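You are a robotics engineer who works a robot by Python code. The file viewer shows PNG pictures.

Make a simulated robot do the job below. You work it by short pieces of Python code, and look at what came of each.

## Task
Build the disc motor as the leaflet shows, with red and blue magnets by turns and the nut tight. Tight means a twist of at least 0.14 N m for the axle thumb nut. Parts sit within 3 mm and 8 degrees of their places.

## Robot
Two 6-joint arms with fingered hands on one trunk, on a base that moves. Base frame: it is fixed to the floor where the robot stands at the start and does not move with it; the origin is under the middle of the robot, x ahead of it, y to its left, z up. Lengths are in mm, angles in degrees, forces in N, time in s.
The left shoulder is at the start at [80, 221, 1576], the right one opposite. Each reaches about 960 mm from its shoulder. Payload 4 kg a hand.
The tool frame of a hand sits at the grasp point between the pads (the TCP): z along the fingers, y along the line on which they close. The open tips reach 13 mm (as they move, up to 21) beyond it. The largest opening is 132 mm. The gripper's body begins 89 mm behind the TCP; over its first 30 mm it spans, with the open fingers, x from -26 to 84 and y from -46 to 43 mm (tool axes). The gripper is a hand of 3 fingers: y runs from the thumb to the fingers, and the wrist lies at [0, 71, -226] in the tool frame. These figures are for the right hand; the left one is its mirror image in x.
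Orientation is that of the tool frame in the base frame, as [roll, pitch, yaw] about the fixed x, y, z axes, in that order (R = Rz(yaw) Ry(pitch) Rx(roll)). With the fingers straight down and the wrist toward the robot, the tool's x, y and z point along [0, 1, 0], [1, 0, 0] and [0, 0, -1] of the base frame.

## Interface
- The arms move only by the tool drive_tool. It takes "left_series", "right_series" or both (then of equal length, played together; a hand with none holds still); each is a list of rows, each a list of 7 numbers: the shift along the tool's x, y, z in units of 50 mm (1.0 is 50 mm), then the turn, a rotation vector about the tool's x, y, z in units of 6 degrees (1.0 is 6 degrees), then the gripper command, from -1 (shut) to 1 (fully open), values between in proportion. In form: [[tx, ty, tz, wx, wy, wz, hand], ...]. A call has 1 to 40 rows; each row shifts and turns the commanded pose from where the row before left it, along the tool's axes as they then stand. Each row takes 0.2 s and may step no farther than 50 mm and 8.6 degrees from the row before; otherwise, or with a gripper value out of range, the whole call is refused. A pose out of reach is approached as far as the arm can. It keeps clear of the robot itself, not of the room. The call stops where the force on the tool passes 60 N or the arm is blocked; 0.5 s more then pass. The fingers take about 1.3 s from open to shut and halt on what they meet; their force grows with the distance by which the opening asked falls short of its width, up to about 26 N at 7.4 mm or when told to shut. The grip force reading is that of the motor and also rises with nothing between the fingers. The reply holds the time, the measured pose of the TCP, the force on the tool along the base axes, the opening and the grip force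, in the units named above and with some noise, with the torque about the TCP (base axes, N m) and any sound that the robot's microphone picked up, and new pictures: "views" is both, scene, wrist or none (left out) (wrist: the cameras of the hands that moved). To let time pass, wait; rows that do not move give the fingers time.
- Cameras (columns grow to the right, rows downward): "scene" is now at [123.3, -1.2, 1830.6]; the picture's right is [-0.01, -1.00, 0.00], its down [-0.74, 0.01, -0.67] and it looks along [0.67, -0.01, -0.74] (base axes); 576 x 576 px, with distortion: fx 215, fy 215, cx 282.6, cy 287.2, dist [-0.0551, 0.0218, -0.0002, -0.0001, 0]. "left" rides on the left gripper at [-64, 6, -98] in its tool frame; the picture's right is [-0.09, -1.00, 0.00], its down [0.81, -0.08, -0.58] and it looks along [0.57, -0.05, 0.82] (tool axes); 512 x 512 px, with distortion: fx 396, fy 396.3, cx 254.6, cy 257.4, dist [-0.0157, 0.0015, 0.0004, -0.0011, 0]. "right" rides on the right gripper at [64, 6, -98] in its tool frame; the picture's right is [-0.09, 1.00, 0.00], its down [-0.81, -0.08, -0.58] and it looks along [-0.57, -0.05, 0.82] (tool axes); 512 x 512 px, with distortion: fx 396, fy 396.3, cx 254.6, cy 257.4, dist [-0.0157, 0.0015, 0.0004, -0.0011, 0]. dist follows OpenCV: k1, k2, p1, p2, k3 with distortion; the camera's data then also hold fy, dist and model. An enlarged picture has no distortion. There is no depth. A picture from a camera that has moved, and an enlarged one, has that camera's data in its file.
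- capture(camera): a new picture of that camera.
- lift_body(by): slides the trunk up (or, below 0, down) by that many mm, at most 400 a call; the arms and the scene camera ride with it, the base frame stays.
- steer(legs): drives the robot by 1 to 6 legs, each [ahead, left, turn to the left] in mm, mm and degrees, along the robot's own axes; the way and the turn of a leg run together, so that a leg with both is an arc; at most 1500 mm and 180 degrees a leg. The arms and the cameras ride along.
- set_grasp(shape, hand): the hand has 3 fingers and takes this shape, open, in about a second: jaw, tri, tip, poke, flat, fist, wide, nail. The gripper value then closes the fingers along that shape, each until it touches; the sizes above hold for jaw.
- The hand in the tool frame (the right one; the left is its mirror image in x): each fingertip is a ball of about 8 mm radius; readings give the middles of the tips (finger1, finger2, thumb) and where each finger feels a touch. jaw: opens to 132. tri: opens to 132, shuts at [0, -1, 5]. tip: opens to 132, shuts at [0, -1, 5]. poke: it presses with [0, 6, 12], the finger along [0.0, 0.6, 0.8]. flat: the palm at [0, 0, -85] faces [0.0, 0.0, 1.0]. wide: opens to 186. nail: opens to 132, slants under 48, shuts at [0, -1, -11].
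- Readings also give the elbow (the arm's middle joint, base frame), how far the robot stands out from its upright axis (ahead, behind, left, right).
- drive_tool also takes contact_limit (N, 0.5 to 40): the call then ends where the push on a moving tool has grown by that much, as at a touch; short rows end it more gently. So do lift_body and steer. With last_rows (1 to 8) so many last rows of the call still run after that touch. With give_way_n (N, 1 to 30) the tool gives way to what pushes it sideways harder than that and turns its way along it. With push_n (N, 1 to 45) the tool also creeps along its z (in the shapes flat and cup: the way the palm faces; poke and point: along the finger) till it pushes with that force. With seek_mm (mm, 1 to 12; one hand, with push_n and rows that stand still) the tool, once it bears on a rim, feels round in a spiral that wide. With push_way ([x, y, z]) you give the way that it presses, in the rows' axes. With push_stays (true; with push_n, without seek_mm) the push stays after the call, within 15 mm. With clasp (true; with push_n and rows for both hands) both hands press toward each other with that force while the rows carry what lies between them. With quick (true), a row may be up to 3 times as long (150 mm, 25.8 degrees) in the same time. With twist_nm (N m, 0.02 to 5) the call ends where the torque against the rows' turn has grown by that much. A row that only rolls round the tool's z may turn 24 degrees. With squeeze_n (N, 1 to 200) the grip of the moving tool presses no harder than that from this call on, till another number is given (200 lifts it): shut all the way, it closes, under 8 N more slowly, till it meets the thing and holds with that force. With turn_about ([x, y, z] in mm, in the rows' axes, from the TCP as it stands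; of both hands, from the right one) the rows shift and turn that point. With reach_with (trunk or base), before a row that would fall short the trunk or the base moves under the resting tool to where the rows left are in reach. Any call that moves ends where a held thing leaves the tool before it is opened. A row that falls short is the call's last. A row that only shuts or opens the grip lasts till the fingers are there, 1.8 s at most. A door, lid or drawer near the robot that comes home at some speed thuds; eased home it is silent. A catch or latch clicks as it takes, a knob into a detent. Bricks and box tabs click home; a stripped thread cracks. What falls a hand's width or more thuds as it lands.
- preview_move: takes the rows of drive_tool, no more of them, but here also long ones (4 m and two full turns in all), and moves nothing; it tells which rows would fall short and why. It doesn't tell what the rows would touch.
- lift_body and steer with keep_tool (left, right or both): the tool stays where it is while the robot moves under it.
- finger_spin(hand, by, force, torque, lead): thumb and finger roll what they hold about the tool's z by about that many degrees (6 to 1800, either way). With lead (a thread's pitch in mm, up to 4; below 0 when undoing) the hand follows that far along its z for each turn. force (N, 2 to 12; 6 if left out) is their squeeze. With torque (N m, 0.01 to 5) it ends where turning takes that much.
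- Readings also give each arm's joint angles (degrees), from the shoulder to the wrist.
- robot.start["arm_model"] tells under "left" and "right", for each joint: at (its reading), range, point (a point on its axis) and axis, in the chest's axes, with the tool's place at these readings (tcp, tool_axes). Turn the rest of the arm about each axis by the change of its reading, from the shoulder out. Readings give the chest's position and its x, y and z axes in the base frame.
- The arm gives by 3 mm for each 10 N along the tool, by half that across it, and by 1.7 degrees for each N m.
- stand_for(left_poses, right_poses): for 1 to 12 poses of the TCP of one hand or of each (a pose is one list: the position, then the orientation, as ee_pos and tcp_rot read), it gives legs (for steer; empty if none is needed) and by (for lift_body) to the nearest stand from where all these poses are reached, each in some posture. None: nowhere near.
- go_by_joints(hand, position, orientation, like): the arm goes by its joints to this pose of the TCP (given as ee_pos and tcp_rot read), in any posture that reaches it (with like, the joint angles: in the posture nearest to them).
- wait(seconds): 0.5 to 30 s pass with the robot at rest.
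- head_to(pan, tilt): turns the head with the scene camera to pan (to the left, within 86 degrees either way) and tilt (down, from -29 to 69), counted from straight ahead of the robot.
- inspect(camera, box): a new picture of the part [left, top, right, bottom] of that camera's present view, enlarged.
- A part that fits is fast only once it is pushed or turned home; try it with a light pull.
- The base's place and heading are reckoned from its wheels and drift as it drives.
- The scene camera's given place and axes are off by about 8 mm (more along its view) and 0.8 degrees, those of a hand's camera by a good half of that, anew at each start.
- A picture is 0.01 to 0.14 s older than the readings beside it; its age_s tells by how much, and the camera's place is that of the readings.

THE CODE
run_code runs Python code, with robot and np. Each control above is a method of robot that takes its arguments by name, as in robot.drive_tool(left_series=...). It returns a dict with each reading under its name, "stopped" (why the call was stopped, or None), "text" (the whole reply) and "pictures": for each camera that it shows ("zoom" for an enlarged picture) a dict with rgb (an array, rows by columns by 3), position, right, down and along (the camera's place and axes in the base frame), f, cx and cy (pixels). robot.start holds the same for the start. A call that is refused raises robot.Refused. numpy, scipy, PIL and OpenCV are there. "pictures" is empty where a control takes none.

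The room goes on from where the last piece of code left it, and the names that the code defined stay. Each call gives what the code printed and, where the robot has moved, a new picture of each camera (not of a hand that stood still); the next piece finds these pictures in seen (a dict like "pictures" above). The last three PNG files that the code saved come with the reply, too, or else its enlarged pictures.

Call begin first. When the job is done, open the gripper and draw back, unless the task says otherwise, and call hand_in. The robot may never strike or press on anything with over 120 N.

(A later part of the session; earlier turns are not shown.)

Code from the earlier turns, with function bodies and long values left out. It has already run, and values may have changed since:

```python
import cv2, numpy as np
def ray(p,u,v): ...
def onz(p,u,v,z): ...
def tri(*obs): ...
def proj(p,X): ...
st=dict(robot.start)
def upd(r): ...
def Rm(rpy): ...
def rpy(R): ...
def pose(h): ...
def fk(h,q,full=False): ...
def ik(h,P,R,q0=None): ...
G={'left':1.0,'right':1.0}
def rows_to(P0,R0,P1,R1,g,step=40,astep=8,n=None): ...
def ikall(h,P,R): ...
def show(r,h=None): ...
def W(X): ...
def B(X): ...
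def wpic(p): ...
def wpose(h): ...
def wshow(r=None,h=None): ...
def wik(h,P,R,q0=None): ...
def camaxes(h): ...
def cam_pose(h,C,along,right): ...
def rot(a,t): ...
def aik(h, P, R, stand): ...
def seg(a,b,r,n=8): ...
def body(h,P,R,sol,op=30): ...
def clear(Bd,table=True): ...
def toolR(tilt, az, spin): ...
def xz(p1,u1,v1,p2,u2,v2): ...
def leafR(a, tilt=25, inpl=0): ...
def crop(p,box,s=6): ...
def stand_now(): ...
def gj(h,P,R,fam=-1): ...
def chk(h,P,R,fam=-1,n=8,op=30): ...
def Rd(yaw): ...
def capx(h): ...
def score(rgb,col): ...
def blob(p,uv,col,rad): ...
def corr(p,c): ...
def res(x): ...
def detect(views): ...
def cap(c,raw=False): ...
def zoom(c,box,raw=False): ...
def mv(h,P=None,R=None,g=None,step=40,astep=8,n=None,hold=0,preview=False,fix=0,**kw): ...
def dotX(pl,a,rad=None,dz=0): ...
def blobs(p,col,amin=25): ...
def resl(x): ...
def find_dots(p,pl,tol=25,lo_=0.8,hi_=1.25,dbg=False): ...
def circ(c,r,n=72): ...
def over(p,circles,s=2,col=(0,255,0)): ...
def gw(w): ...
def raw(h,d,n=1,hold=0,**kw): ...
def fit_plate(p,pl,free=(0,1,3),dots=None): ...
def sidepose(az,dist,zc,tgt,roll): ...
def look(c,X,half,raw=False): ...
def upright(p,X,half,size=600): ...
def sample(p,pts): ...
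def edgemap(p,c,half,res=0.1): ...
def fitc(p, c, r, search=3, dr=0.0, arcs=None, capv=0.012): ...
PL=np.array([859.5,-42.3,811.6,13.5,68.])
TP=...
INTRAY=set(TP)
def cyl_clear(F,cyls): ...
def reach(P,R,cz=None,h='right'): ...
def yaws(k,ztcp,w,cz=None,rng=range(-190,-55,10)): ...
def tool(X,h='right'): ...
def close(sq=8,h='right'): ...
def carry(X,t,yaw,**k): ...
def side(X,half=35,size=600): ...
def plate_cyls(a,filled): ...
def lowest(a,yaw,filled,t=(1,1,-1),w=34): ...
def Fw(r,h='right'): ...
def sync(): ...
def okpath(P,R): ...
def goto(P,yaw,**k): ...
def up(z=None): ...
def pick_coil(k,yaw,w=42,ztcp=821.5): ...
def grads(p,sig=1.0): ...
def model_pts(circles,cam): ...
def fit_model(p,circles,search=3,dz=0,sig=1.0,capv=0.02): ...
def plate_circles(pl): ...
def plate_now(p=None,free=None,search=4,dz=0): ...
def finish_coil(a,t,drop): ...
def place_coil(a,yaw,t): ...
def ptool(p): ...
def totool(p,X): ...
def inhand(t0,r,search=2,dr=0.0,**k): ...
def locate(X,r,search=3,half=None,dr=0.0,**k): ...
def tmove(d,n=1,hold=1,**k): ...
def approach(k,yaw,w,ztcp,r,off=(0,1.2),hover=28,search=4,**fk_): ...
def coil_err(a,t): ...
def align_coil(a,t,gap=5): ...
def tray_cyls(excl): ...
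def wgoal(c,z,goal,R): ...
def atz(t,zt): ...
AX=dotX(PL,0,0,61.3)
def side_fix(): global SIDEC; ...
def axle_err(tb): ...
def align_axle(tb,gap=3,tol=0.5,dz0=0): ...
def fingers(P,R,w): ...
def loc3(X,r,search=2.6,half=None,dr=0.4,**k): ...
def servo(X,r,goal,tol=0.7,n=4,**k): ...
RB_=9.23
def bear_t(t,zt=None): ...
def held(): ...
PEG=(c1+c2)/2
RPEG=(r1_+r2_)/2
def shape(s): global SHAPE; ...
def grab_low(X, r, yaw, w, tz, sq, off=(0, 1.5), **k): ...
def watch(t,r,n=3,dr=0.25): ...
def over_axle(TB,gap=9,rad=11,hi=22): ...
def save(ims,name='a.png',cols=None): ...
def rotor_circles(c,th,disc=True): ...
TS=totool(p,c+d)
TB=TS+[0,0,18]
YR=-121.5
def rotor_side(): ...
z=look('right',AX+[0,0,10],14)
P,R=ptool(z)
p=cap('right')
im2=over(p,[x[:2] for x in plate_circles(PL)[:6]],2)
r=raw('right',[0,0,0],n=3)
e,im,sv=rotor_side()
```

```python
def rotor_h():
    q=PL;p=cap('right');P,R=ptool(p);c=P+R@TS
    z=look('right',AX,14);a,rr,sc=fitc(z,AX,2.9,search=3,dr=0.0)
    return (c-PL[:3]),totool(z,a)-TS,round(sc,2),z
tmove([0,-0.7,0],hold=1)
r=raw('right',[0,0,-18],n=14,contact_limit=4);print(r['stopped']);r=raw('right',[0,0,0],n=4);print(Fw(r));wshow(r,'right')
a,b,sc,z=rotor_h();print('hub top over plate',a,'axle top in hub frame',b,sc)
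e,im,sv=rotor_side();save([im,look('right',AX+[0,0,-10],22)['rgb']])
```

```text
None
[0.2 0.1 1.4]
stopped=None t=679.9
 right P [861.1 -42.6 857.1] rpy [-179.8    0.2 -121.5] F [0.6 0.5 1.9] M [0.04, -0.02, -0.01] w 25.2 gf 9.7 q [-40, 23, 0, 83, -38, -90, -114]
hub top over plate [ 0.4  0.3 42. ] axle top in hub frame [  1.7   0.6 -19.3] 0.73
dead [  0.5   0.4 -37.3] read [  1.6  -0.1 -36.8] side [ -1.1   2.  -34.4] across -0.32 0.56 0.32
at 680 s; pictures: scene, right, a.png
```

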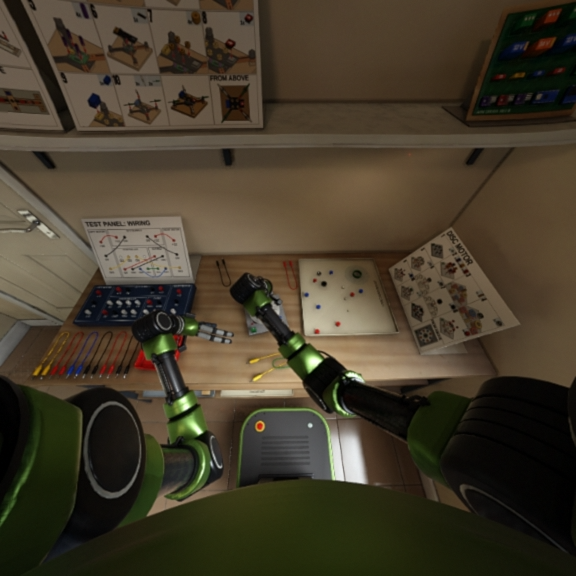

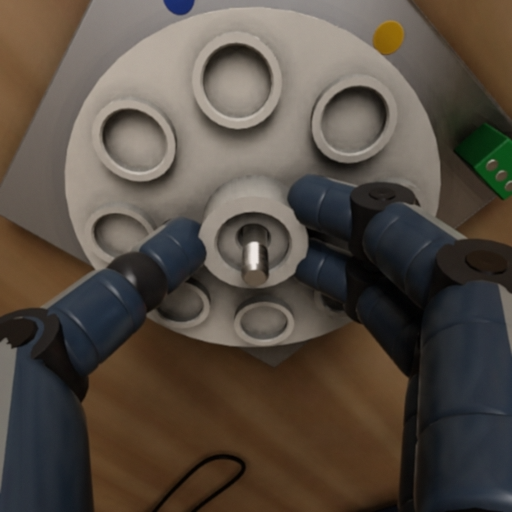

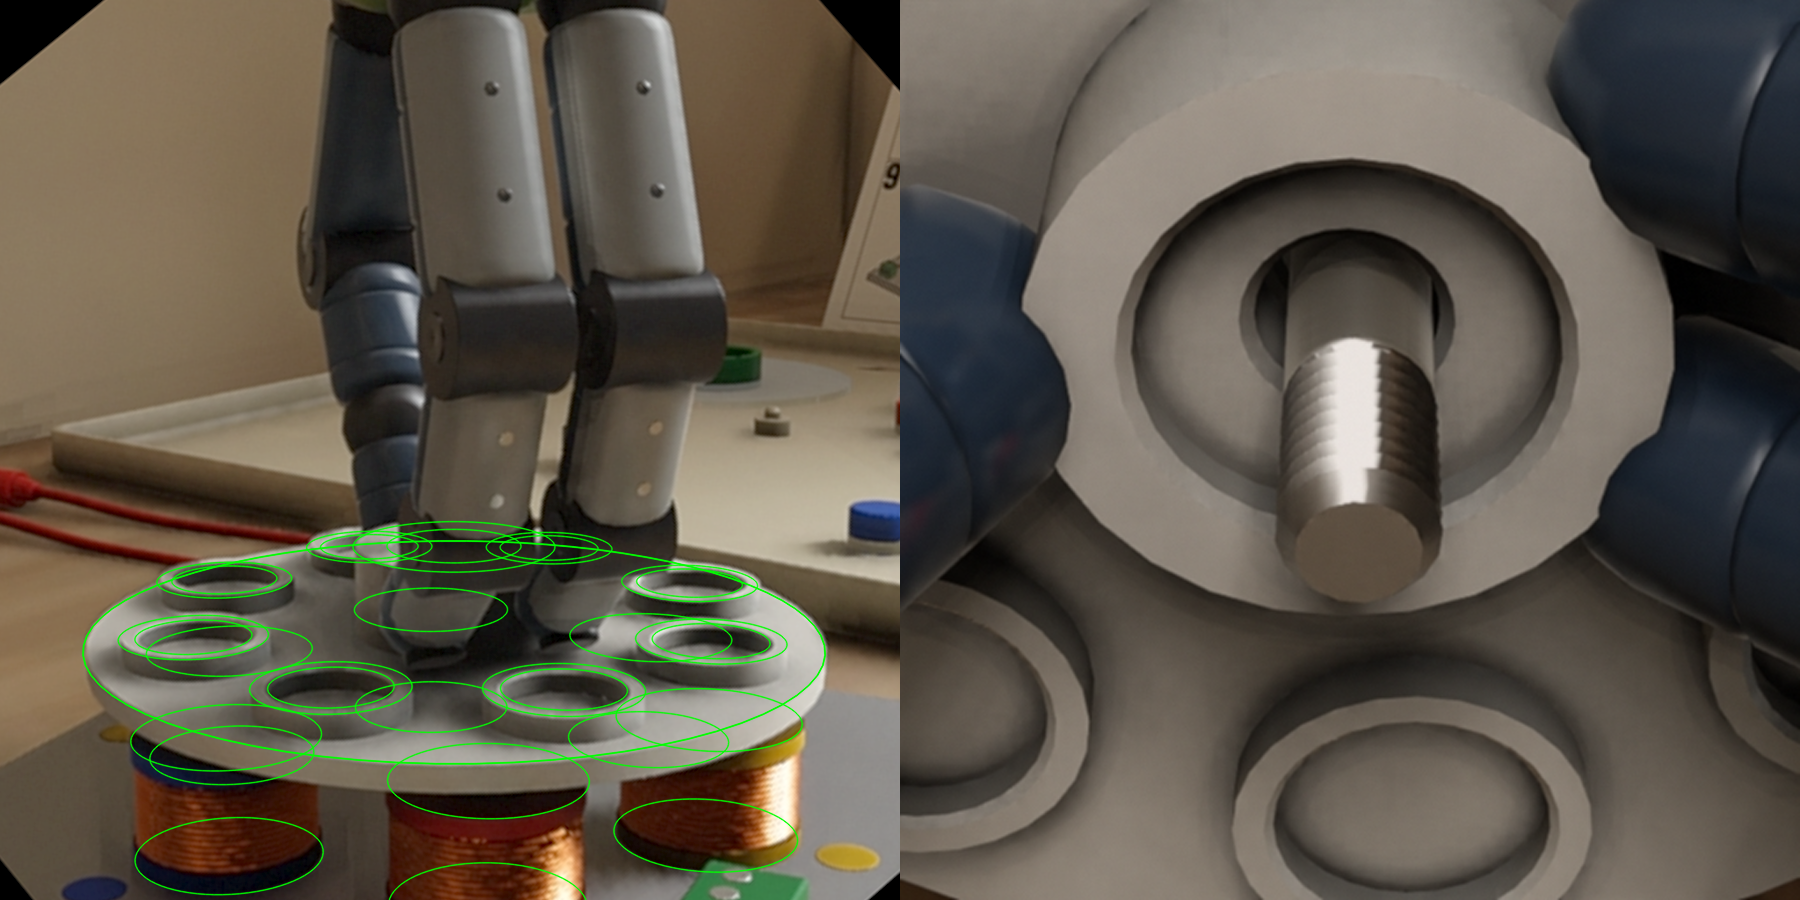

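```python
z0=wpose('right')[0][2]
r=tmove([0,0,0],n=6,hold=0,push_n=4);print(Fw(r),wpose('right')[0][2]-z0)
r=raw('right',[0,0,0.8],hold=2);print(Fw(r))
mv('right',g=gw(38),n=1,hold=4)
raw('right',[0,0,30],n=6);mv('right',wpose('right')[0]+[0,0,30],g=gw(100),hold=2)
def rotor_fit(p,c0,th0,search=2.5,dz=2.5,dth=(0,)):
    best=None
    for dt in dth:
        d,sc,med=fit_model(p,rotor_circles(c0,th0+dt),search,dz,capv=0.012)
        if best is None or sc>best[2]: best=(c0+d,th0+dt,sc,med)
    return best
p=cap('right');HUB=dotX(PL,0,0,43.5)
c,th,sc,med=rotor_fit(p,HUB,13.5,dth=(-2,-1,0,1,2));q=fit_plate(p,PL,(0,1,2,3));print(c,th,sc,med,q,c-q[0][:3])
sv=side(dotX(PL,0,0,35),76,900)
save([over(p,[x[:2] for x in rotor_circles(c,th)],2),sv['rgb']])
```

```text
[-0.   0.1  3. ] -0.39999999999997726
[-0.2  0.2  1. ]
[859.1 -43.5 853.4] 13.5 0.965941969436542 0.6269283002703689 (array([858.2, -42.9, 811.6,  13.9,  68. ]), np.float64(2.262633589571381e-06), 1) [ 0.8 -0.6 41.8]
at 687 s; pictures: scene, right, a.png
```

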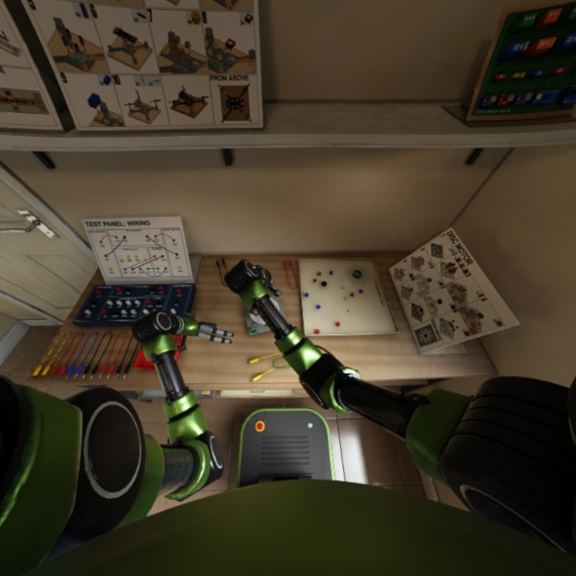

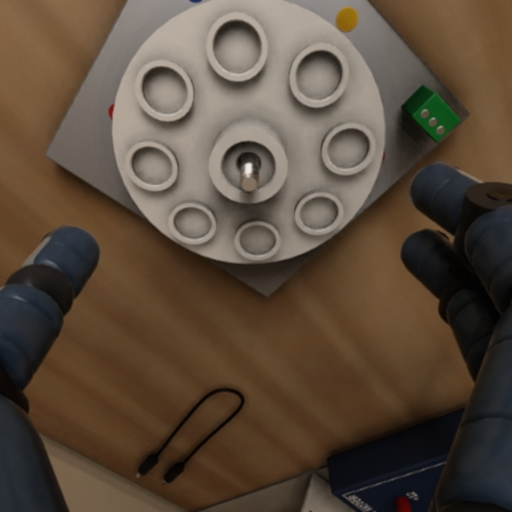

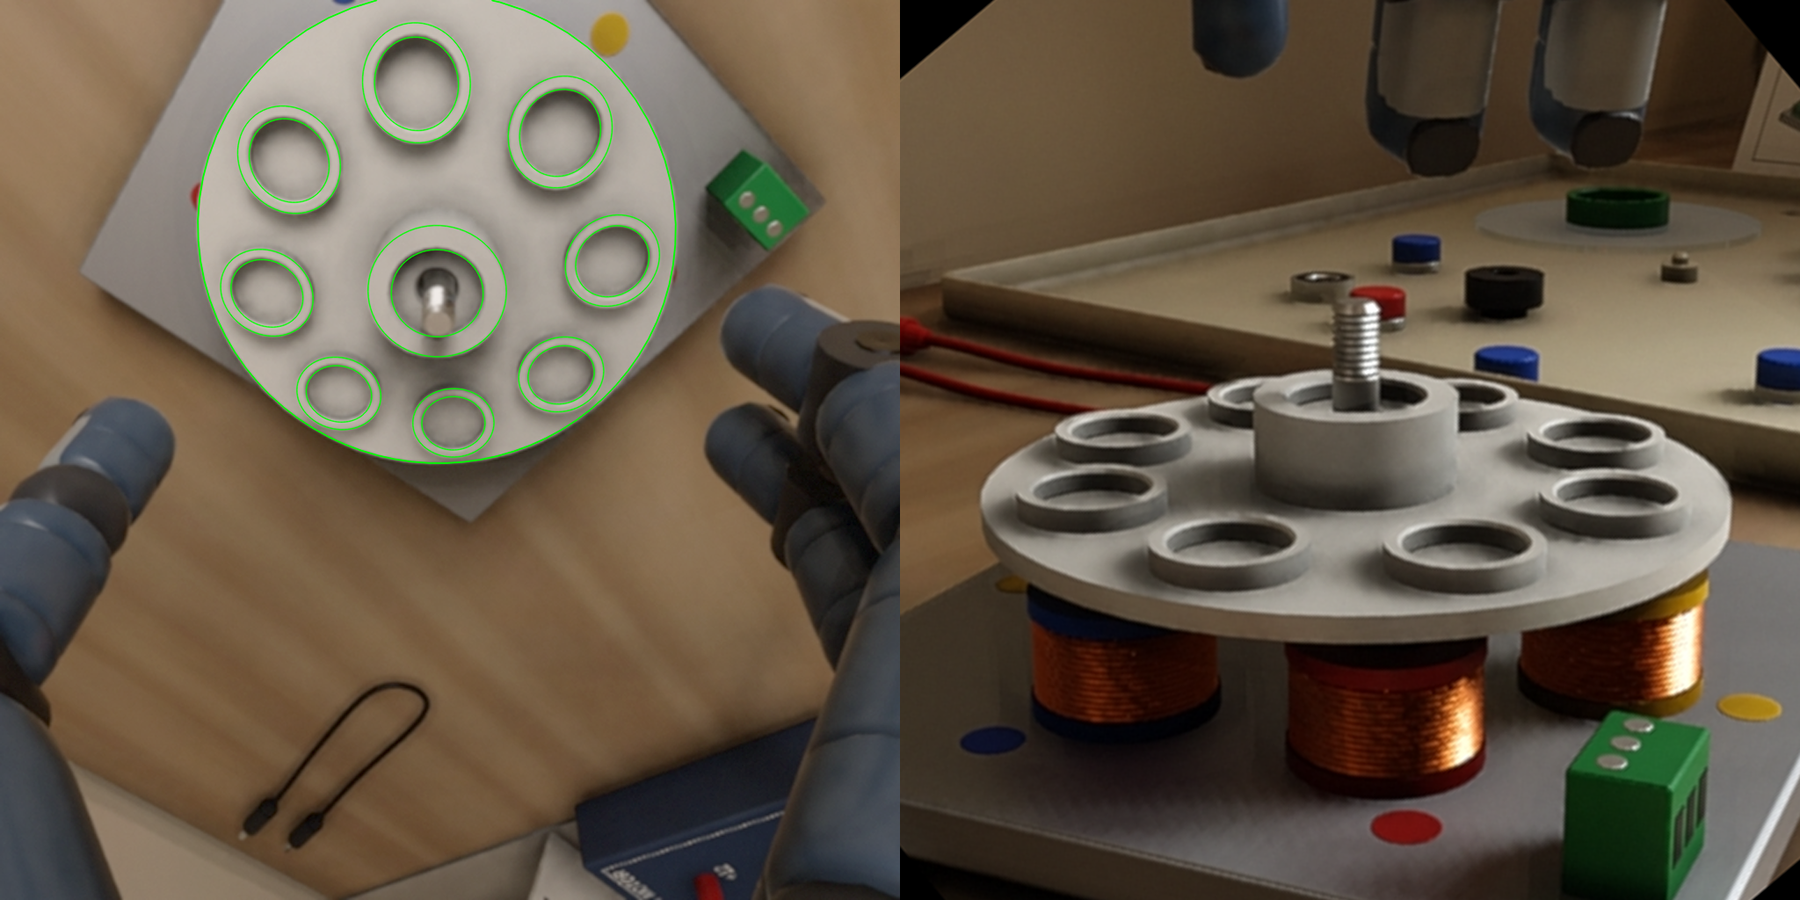

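```python
SHAPE='nail'
for cz in(1360,1320,1290): print(cz,yaws('bear1',802,30,cz,rng=range(-180,-85,5)))
SHAPE='jaw'
```

```text
1360 [(-145, -4.6, 'r1', 15), (-140, -4.8, 'r1', 25), (-135, -4.7, 'r1', 30), (-130, -3.9, 'r1', 34), (-125, -3.3, 'r1', 37), (-120, -3.2, 'r1', 40), (-115, -3.7, 'r1', 42), (-110, -4.6, 'r1', 43), (-105, -4.8, 'r1', 44), (-100, -4.7, 'r1', 45), (-95, -5.0, 'nut', 46)]
1320 [(-160, 1.2, 'r1', 20), (-155, -1.6, 'r1', 28), (-150, -3.7, 'r1', 33), (-145, -4.6, 'r1', 37), (-140, -4.8, 'r1', 41), (-135, -4.7, 'r1', 43), (-130, -3.9, 'r1', 46), (-125, -3.3, 'r1', 48), (-120, -3.2, 'r1', 50), (-115, -3.7, 'r1', 51), (-110, -4.6, 'r1', 53), (-105, -4.8, 'r1', 54), (-100, -4.7, 'r1', 54), (-95, -5.0, 'nut', 55)]
1290 [(-170, 6.6, 'r1', 21), (-165, 3.8, 'r1', 29), (-160, 1.2, 'r1', 34), (-155, -1.6, 'r1', 38), (-150, -3.7, 'r1', 42), (-145, -4.6, 'r1', 45), (-140, -4.8, 'r1', 47), (-135, -4.7, 'r1', 50), (-130, -3.9, 'r1', 52), (-125, -3.3, 'r1', 54), (-120, -3.2, 'r1', 55), (-115, -3.7, 'r1', 57), (-110, -4.6, 'r1', 58), (-105, -4.8, 'r1', 59), (-100, -4.7, 'r1', 60), (-95, -5.0, 'nut', 60)]
at 687 s; pictures: none, as the robot has not moved
```

```python
goto([980,-290,935],-125)
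r=upd(robot.lift_body(by=-76,keep_tool='left'));wshow(r);print(stand_now())
shape('nail');mv('right',g=gw(30),n=1,hold=3)
R=Rd(-165);X=np.array(TP['bear1'])
goto(X+[0,0,40],R,step=20);mv('right',X+[0,0,18],R,hold=3)
c,t,z=servo(X,RB_,[0,0,-2],search=3.4)
r=tmove([0,0,7],n=7,hold=0,contact_limit=2);print(r['stopped'])
c,t,sc,z=loc3(c,RB_);print(t);wshow(r,'right')
```

```text
stopped=None t=691.0
 left P [743.2 104.2 899.2] rpy [138.4 -29.6 -20.6] F [ 0.7  0.8 -0.1] M [0.02, -0.03, -0.02] w 130.6 gf 0.0 q [26, -4, 0, 132, 23, -106, -126]
 right P [ 984.7 -290.7  860. ] rpy [ 179.9   -0.1 -124.9] F [-1.  -0.  -0.2] M [-0.01, -0.01, -0.01] w 100.5 gf 0.0 q [-10, 28, 0, 88, -27, -85, -140]
(318.1650484527825, -119.94582920234693, -0.30000000000000426, 1285.8)
  t [-0.6 -0.  19.5] 1.0
  t [-0.6  1.3 -3. ] 1.0
  t [ 0.  -0.7 -2.1] 1.0
  t [-0.3 -0.6 -2. ] 1.0
stopped in row 7 (right hand): the force on the tool changed by as much as was asked; the commanded pose now lies on the row's line, as far along as the tool got
[-0.7 -1.2 -6.6]
stopped=stopped in row 7 (right hand): the force on the tool changed by as much as was asked; the commanded pose now lies on the row's line, as far along as the tool got t=703.3
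 right P [1067.5 -295.1  801.9] rpy [-179.7    0.1 -164.9] F [0.5 0.2 0.4] M [-0.03, 0.03, 0.05] w 29.6 gf 0.0 q [-10, 52, 0, 36, -40, -85, -92]
at 703 s; pictures: scene, right, 1189_zoom.png, 1192_zoom.png, 1195_zoom.png
```

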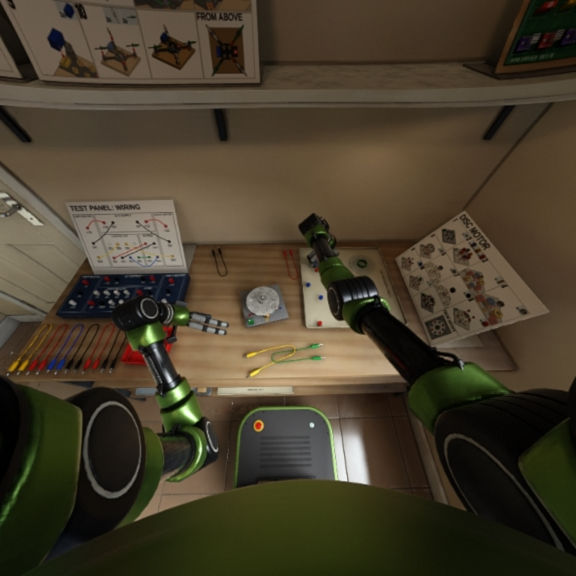

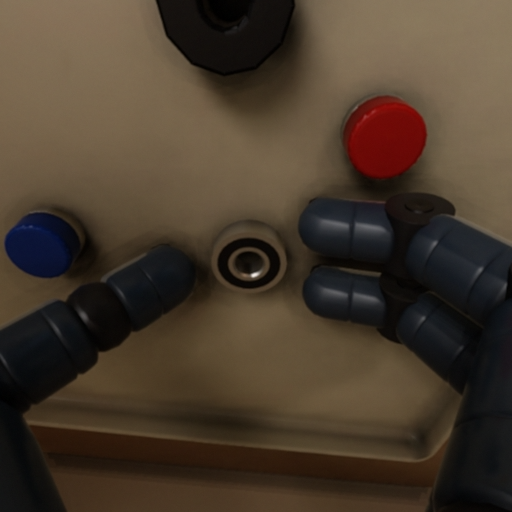

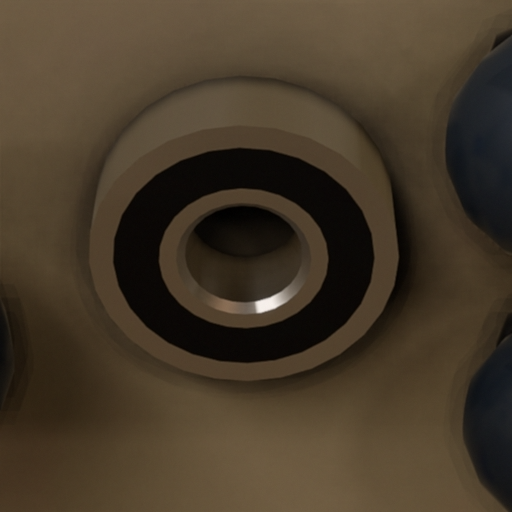

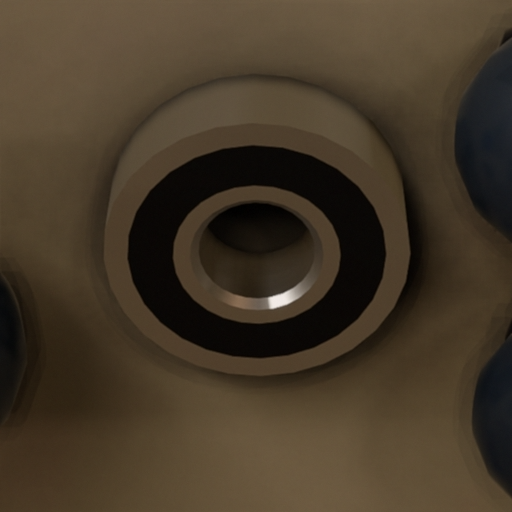

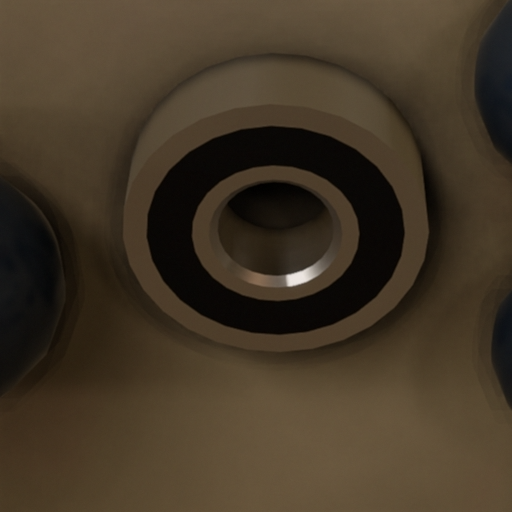

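```python
G['right']=-1
r=tmove([0,0,0],n=1,hold=5,squeeze_n=2.5,push_n=1.5);print(r['right_grip_width'],r['right_fingertips'],r.get('right_touch'))
r=raw('right',[0,0,4],n=2,hold=1)
tt,c,z=watch(np.array([-0.5,-1.5,-6.0]),6.03,3)
r=raw('right',[0,0,5],n=3,hold=1)
tt,c,z=watch(tt,6.03,3);save([z['rgb']])
```

```text
14.0 [[12.0, 13.7, -10.6], [-13.1, 15.0, -11.1], [0.1, -15.4, -11.8]] [[6.5, 9.1, -4.5], [-7.1, 10.1, -5.0], [-0.7, -10.3, -7.7]]
14.0 2.3 [-1.4 -0.4 -6. ] 6.01 1.0 [[6.8, 8.7, -4.1], [-6.3, 10.1, -4.7], [-0.6, -10.1, -8.1]]
14.0 2.7 [-1.4 -0.4 -6. ] 6.01 1.0 [[7.2, 9.2, -4.3], [-7.5, 10.6, -4.9], [0.4, -10.2, -7.4]]
14.0 2.5 [-1.4 -0.4 -6. ] 6.01 1.0 [[6.6, 9.4, -3.8], [-7.2, 10.9, -4.9], [-0.2, -9.6, -7.1]]
14.0 2.4 [-1.4 -0.4 -6. ] 6.01 1.0 [[7.2, 9.3, -4.8], [-7.2, 9.6, -5.2], [-0.5, -10.1, -7.7]]
14.0 2.2 [-1.4 -0.4 -6. ] 6.01 1.0 [[6.8, 9.4, -4.1], [-7.3, 10.2, -4.0], [-1.0, -10.4, -7.4]]
14.0 2.0 [-1.4 -0.4 -6. ] 6.01 1.0 [[7.5, 9.0, -4.1], [-6.7, 9.9, -5.0], [-0.1, -10.3, -8.1]]
at 713 s; pictures: scene, right, a.png
```

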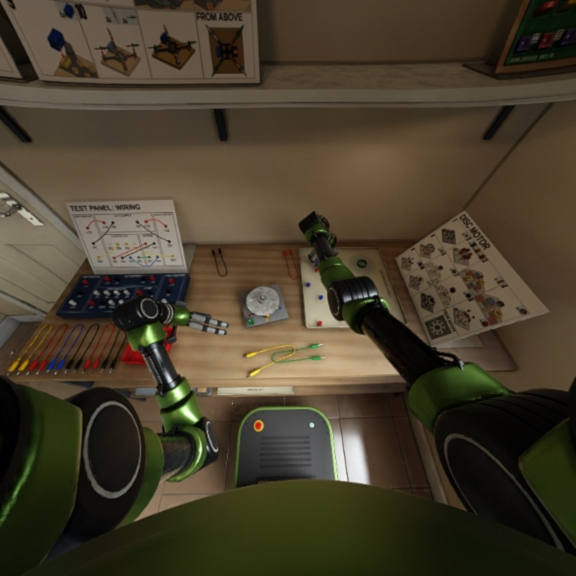

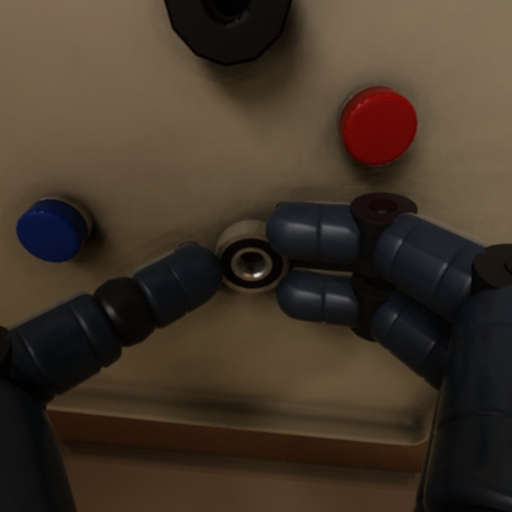

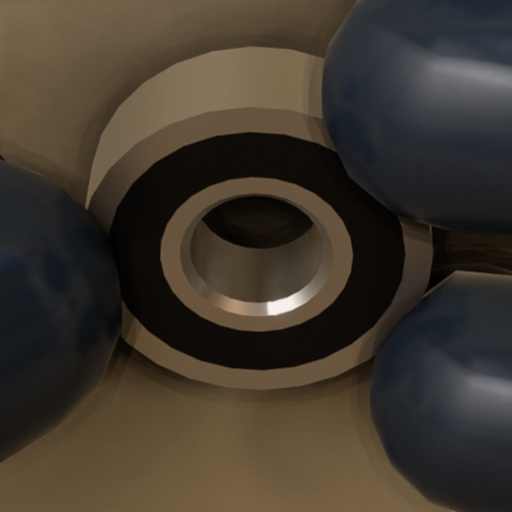

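```python
r=raw('right',[0,0,15],n=5,hold=1);print(r['right_grip_width'])
R=Rd(-125)
r=mv('right',[1000,-372,828],R,step=8,astep=2.5,hold=3);print(r['right_grip_width'],r.get('right_touch'))
tt,c,z=watch(tt,6.03,1);TBb=tt+[0,0,7]
z=look('right',PEG,22);c,rr,sc=fitc(z,PEG,RPEG,search=3);P,R_=ptool(z);e=P+R_@TBb-c;print(c,sc,e);PEG2=c
r=raw('right',[-e[0],-e[1],-(e[2]-8.5)],n=6,hold=3);print(r['right_grip_width'])
z=look('right',PEG+[0,0,8],26);P,R_=ptool(z);print(P+R_@TBb-PEG2)
sv=side(PEG+[0,0,12],30,700)
save([over(z,[(PEG2,RPEG),(PEG2-[0,0,6],RPEG),(P+R_@TBb,11)],1),sv['rgb']])
```

```text
14.0
14.0 [[6.8, 9.8, -4.8], [-7.6, 10.1, -5.4], [-0.3, -10.8, -8.1]]
14.0 2.2 [-1.3 -0.4 -6. ] 5.98 1.0 [[6.9, 9.3, -4.4], [-6.5, 9.6, -6.0], [0.4, -10.1, -8.0]]
[ 988.9 -395.1  808. ] 0.9842303559846857 [12.  22.4 20.8]
14.0
[0.5 0.4 5.5]
at 722 s; pictures: scene, right, a.png
```

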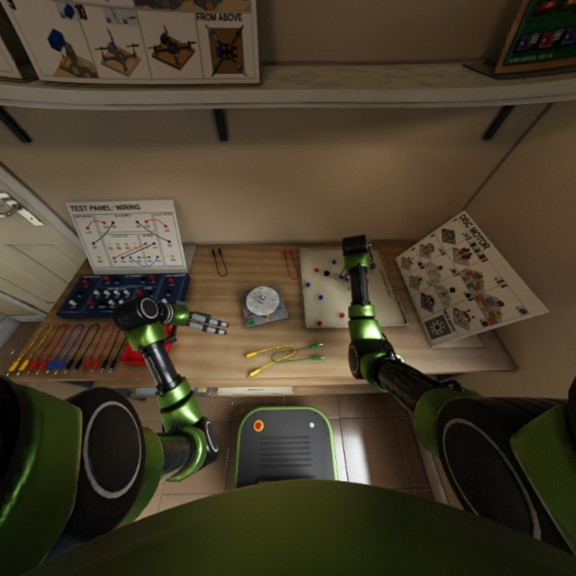

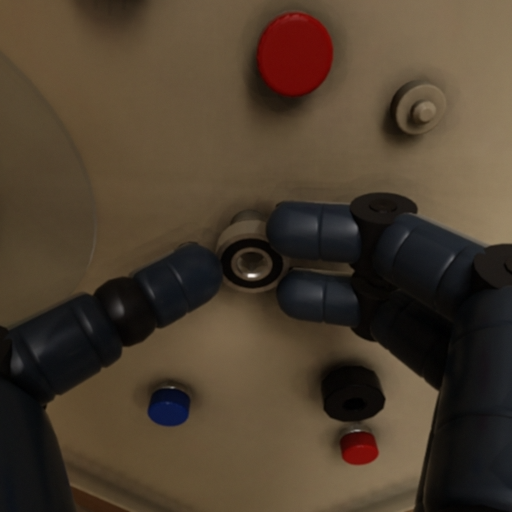

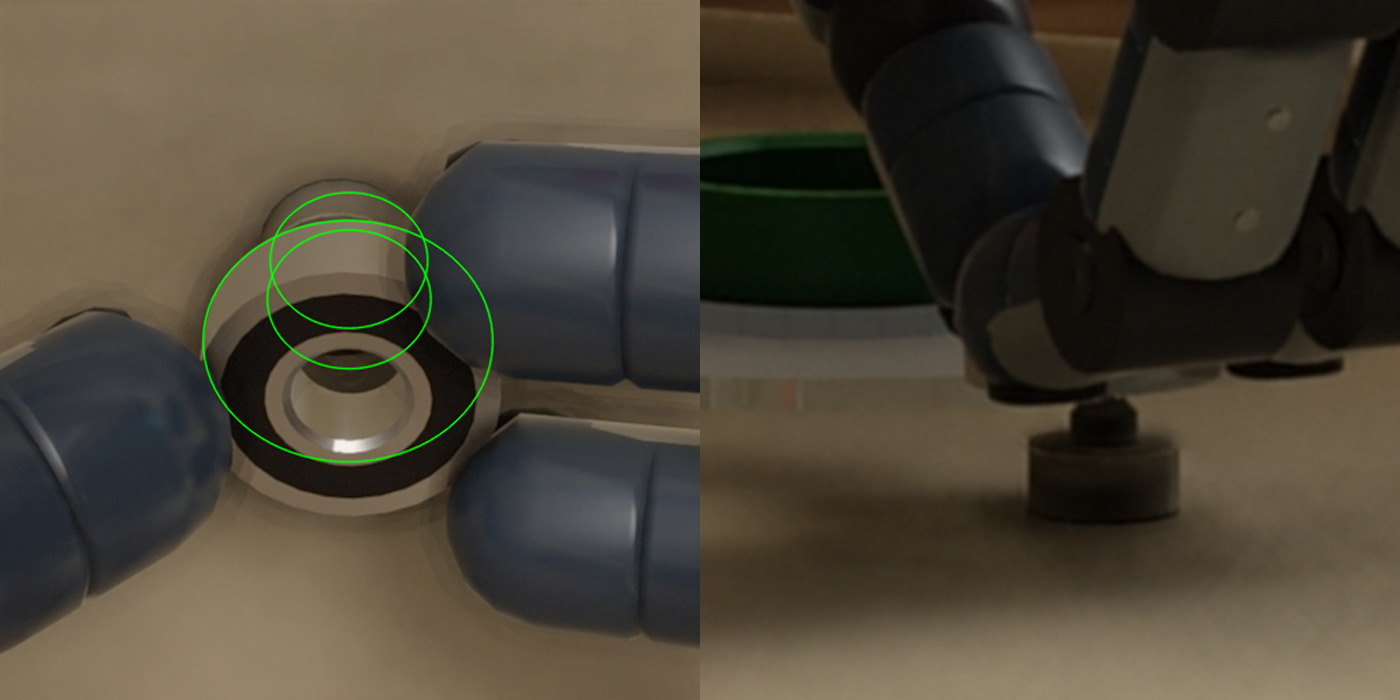

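```python
raw('right',[-0.7,-0.8,0],hold=2)
r=raw('right',[0,0,-5.5],n=6,hold=1,contact_limit=2);print(r['stopped'],r['right_grip_width'])
mv('right',g=gw(30),n=1,hold=4);raw('right',[0,0,20],n=4,hold=1)
c,t,sc,z=loc3(PEG+[0,0,7],RB_);print(c,sc);im=over(z,[(c,RB_),(c-[0,0,7],11)],1);assert abs(c[2]-815)<2.5
r=upd(robot.lift_body(by=75,keep_tool='left'));print(stand_now())
shape('jaw')
t=grab_low(c,RB_,-125,32,2.5,6)
TS,c,z=watch(t,RB_,2);save([im,over(z,[(c,RB_),(c-[0,0,7],11)],1)])
```

```text
None 14.0
[ 988.3 -393.9  814.2] 0.9999999993986072
(318.1650484527825, -119.94582920234693, -0.30000000000000426, 1360.4)
  t [ 2.7  1.7 23. ] 1.0
  t [-0.9  1.3  7. ] 1.0
  t [-0.8  1.2  6.2] 1.0
  t [-0.8  1.2  6.2] 1.0
floor True
  at floor [-0.1  2.   5.2]
closed w 14.6 f 5.1 tips [[11.8, 15.7, 5.5], [-11.9, 14.5, 4.6], [0.3, -14.9, 3.8]] touch [[7.4, 11.1, 5.2], [-6.5, 10.6, 5.1], [2.1, -8.7, 3.9]] F [-0.4 -0.6  0.5]
14.8 5.9 [-0.   1.7  5.2] 9.15 0.99 [[8.1, 11.8, 4.8], [-7.5, 12.0, 4.7], [1.1, -7.7, 4.3]]
14.8 5.8 [-0.   1.7  5.2] 9.15 0.99 [[8.0, 10.1, 4.5], [-7.0, 10.7, 4.6], [1.0, -8.2, 3.9]]
at 744 s; pictures: scene, right, a.png
```

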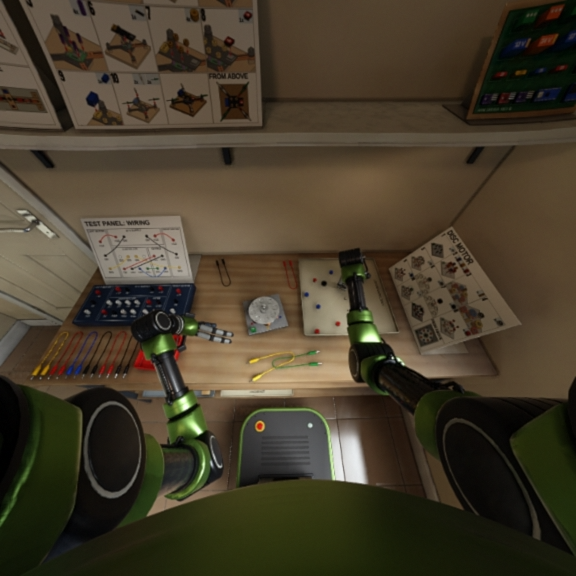

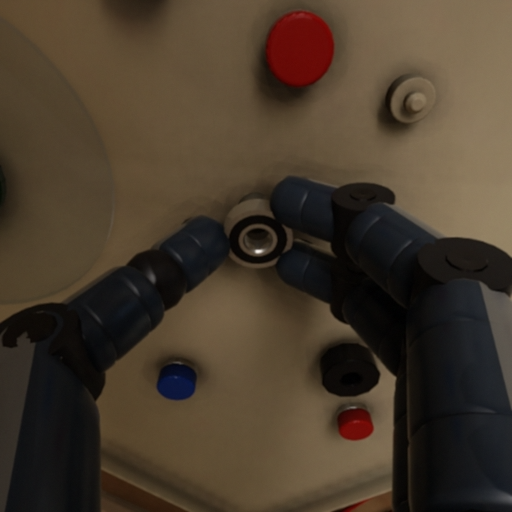

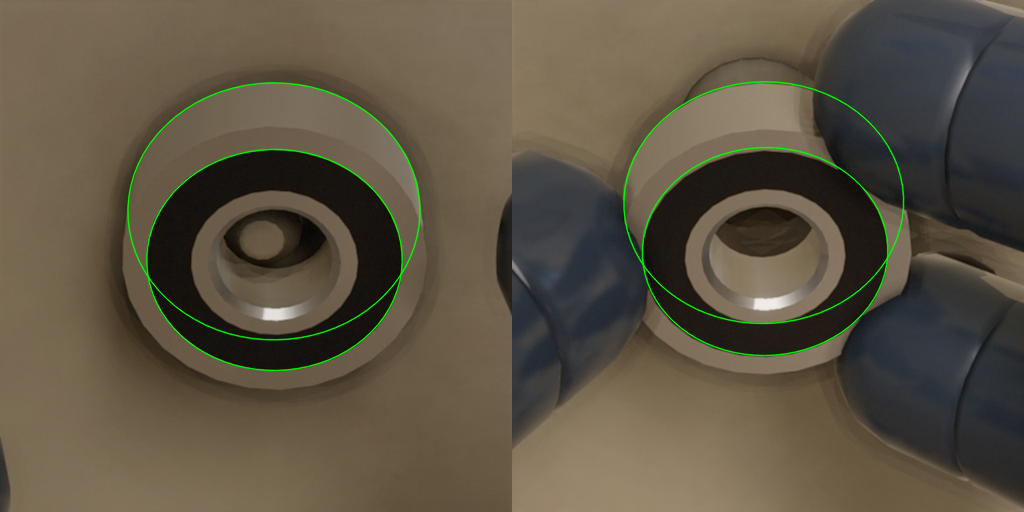

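```python
import inspect as _I
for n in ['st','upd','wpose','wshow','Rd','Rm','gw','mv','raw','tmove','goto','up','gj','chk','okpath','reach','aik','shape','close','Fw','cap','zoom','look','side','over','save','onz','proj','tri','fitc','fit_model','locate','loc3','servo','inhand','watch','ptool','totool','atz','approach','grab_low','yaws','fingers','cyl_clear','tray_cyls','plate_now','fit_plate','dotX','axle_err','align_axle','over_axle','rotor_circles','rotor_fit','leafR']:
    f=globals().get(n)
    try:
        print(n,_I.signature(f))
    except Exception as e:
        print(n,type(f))
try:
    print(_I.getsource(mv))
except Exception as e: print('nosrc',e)
print(AX,HUB,PL,TS,TB,G,SHAPE,INTRAY)
wshow()
```

```text
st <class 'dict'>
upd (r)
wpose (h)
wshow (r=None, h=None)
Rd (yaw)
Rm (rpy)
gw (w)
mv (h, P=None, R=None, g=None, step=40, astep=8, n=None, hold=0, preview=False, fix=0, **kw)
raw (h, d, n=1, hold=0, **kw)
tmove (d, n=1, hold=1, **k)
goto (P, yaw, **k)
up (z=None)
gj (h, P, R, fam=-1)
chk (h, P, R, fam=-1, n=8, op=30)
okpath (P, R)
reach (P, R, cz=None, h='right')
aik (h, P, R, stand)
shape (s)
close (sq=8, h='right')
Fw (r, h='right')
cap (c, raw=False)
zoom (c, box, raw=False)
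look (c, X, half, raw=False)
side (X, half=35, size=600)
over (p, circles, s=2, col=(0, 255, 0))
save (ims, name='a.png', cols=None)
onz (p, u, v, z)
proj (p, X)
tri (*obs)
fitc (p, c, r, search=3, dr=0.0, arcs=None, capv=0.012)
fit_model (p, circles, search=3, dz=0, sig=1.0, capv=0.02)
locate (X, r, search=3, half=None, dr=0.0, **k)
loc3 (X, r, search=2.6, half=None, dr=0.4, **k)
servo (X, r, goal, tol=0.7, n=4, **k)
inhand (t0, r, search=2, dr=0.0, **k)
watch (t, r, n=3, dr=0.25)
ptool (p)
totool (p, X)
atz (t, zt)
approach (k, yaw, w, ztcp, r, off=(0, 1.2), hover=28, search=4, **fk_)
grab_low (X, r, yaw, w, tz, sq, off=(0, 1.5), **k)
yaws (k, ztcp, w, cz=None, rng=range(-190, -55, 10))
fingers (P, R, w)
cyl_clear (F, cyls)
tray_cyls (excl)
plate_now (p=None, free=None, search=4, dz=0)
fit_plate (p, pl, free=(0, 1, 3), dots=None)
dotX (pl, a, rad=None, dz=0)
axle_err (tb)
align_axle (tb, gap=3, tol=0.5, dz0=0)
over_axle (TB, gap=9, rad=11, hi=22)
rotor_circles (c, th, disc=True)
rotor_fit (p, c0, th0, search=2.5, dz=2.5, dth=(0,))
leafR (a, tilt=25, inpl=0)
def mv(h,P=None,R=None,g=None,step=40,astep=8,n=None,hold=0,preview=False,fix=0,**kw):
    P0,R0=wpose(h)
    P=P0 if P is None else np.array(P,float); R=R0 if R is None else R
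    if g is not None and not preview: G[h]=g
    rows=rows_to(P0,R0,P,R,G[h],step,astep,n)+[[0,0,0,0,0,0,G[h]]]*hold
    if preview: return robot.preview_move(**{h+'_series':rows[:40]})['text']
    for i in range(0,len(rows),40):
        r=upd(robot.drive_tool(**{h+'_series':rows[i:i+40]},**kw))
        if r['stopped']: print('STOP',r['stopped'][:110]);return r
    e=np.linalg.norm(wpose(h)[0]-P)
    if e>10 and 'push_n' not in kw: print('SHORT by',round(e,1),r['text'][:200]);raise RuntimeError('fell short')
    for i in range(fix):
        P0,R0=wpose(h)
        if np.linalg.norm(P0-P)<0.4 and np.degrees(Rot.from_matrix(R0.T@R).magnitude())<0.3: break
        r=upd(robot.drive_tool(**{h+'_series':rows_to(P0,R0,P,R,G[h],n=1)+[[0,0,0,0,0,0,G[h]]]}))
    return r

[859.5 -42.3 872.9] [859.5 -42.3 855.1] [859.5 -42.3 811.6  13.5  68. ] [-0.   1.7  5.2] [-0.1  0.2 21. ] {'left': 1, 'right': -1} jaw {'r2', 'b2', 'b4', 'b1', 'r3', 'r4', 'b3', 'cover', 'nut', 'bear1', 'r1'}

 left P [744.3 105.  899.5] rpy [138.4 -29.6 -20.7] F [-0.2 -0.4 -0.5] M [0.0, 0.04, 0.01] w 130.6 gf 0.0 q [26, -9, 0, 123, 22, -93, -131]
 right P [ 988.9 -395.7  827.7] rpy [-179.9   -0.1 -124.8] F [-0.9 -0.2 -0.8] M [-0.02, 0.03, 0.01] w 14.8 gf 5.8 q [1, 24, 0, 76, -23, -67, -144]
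at 744 s; pictures: none, as the robot has not moved
```

```python
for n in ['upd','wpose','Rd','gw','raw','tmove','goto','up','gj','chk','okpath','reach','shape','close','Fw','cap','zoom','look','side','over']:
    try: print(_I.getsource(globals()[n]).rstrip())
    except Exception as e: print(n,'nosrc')
INTRAY.discard('bear1')
r=raw('right',[0,0,50],n=5,hold=1)
TS2,c,z=watch(TS,RB_,1)
save([over(z,[(c,RB_)],1)])
```

```text
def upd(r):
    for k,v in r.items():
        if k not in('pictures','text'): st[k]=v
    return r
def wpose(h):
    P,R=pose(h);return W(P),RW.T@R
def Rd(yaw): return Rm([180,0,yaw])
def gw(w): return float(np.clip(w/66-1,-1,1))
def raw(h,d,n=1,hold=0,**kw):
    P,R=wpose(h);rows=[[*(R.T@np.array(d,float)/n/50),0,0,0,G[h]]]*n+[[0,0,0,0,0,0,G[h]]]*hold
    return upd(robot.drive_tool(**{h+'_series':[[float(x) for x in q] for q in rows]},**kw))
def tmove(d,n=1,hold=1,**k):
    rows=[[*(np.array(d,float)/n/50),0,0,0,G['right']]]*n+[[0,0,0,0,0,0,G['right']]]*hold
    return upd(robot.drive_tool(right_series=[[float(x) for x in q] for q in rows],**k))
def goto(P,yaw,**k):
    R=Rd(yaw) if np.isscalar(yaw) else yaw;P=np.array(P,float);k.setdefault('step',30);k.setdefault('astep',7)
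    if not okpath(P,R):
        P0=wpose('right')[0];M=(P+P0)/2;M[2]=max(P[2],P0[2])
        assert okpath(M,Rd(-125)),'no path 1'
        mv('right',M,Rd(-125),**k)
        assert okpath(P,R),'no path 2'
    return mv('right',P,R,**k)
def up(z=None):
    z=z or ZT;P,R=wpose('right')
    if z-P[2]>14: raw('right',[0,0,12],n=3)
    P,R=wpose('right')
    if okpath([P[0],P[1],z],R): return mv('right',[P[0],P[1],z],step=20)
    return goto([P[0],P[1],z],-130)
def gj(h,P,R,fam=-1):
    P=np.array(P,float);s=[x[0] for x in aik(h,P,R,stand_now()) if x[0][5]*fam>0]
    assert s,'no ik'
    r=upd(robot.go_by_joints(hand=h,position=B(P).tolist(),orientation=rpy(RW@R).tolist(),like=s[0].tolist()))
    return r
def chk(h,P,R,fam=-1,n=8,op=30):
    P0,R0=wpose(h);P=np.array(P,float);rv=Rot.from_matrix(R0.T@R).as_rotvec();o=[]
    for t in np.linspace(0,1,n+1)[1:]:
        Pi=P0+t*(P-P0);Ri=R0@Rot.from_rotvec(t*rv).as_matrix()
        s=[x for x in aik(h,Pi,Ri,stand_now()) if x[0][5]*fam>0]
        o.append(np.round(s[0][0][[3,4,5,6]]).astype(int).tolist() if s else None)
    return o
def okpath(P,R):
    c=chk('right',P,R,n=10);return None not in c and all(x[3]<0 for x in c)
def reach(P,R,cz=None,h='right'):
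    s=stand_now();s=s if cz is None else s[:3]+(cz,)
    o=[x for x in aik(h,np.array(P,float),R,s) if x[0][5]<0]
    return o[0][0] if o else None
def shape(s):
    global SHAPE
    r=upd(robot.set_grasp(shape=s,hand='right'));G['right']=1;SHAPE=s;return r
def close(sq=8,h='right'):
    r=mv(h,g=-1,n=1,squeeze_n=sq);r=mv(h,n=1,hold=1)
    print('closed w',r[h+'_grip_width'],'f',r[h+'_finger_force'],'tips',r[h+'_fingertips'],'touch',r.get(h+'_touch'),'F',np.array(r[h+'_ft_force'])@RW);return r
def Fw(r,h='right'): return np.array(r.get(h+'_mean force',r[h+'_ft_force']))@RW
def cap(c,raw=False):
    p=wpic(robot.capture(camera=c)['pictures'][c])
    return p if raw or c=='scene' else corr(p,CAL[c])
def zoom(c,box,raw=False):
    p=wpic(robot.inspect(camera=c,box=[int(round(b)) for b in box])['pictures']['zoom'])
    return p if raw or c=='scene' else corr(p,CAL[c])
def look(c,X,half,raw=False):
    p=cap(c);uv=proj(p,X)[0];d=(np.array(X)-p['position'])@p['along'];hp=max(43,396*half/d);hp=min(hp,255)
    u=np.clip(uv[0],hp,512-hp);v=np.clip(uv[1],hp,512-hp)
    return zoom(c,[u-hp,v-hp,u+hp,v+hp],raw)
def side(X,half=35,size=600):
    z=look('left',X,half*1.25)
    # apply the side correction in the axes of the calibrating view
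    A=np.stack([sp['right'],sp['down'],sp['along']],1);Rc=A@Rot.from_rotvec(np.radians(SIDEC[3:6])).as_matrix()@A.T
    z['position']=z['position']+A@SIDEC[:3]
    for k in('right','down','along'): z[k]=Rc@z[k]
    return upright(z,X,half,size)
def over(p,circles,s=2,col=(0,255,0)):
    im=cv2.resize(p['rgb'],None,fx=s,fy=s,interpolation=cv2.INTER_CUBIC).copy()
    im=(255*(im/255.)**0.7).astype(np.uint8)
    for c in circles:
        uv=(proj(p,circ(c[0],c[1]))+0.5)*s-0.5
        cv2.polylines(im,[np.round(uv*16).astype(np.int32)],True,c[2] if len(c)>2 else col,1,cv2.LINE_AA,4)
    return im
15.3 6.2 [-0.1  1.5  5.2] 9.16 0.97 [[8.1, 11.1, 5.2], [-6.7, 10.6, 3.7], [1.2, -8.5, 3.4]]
at 746 s; pictures: scene, right, a.png
```

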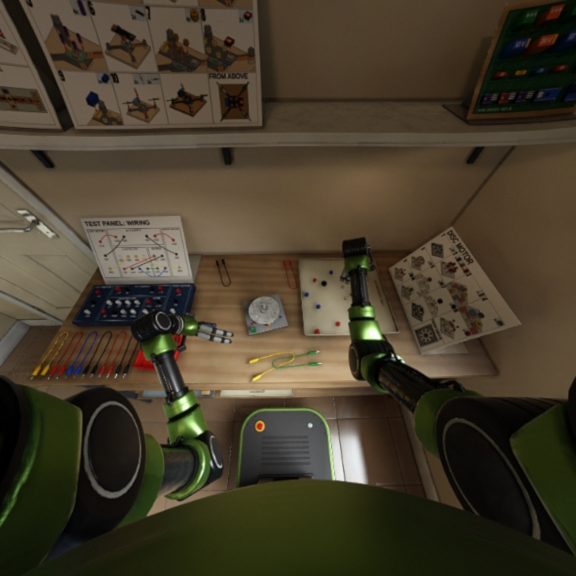

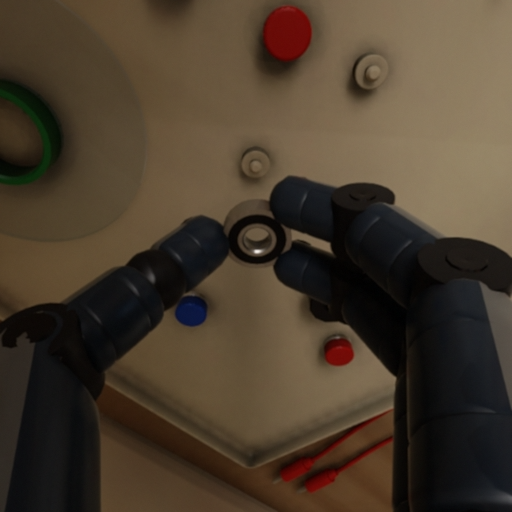

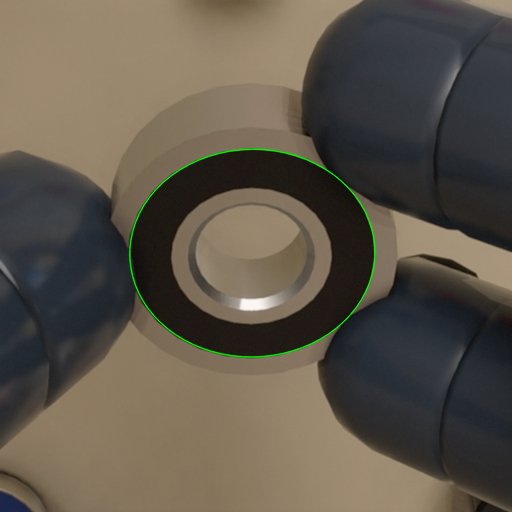

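```python
TS=TS2.copy();TB=TS+[0,0,7]
goto([930,-250,900],-130,step=20)
R=Rd(-138);goto(AX+[0,0,22]-R@TB,-138,step=20,astep=5);print('w',st['right_grip_width'])
mv('right',AX+[0,0,10]-R@TB,R,step=6,hold=3)
p=cap('right');c,th,sc,med=rotor_fit(p,HUB,13.5,dth=(-2,0,2));print(c,th,sc,med)
P,R=ptool(p);print('bottom',P+R@TB)
sv=side(AX+[0,0,-2],28,700);z=look('right',AX,34);P,R=ptool(z)
save([over(sv,[(AX,2.9),(P+R@TB,11),(HUB,17)],1),over(z,[(c+AX-HUB,2.9),(c,17),(P+R@TB,11)],1)])
```

```text
w 15.3
[858.6 -43.2 853.5] 13.5 0.6511097704174574 0.4380954696916588
bottom [860.2 -42.7 882.6]
at 753 s; pictures: scene, right, a.png
```

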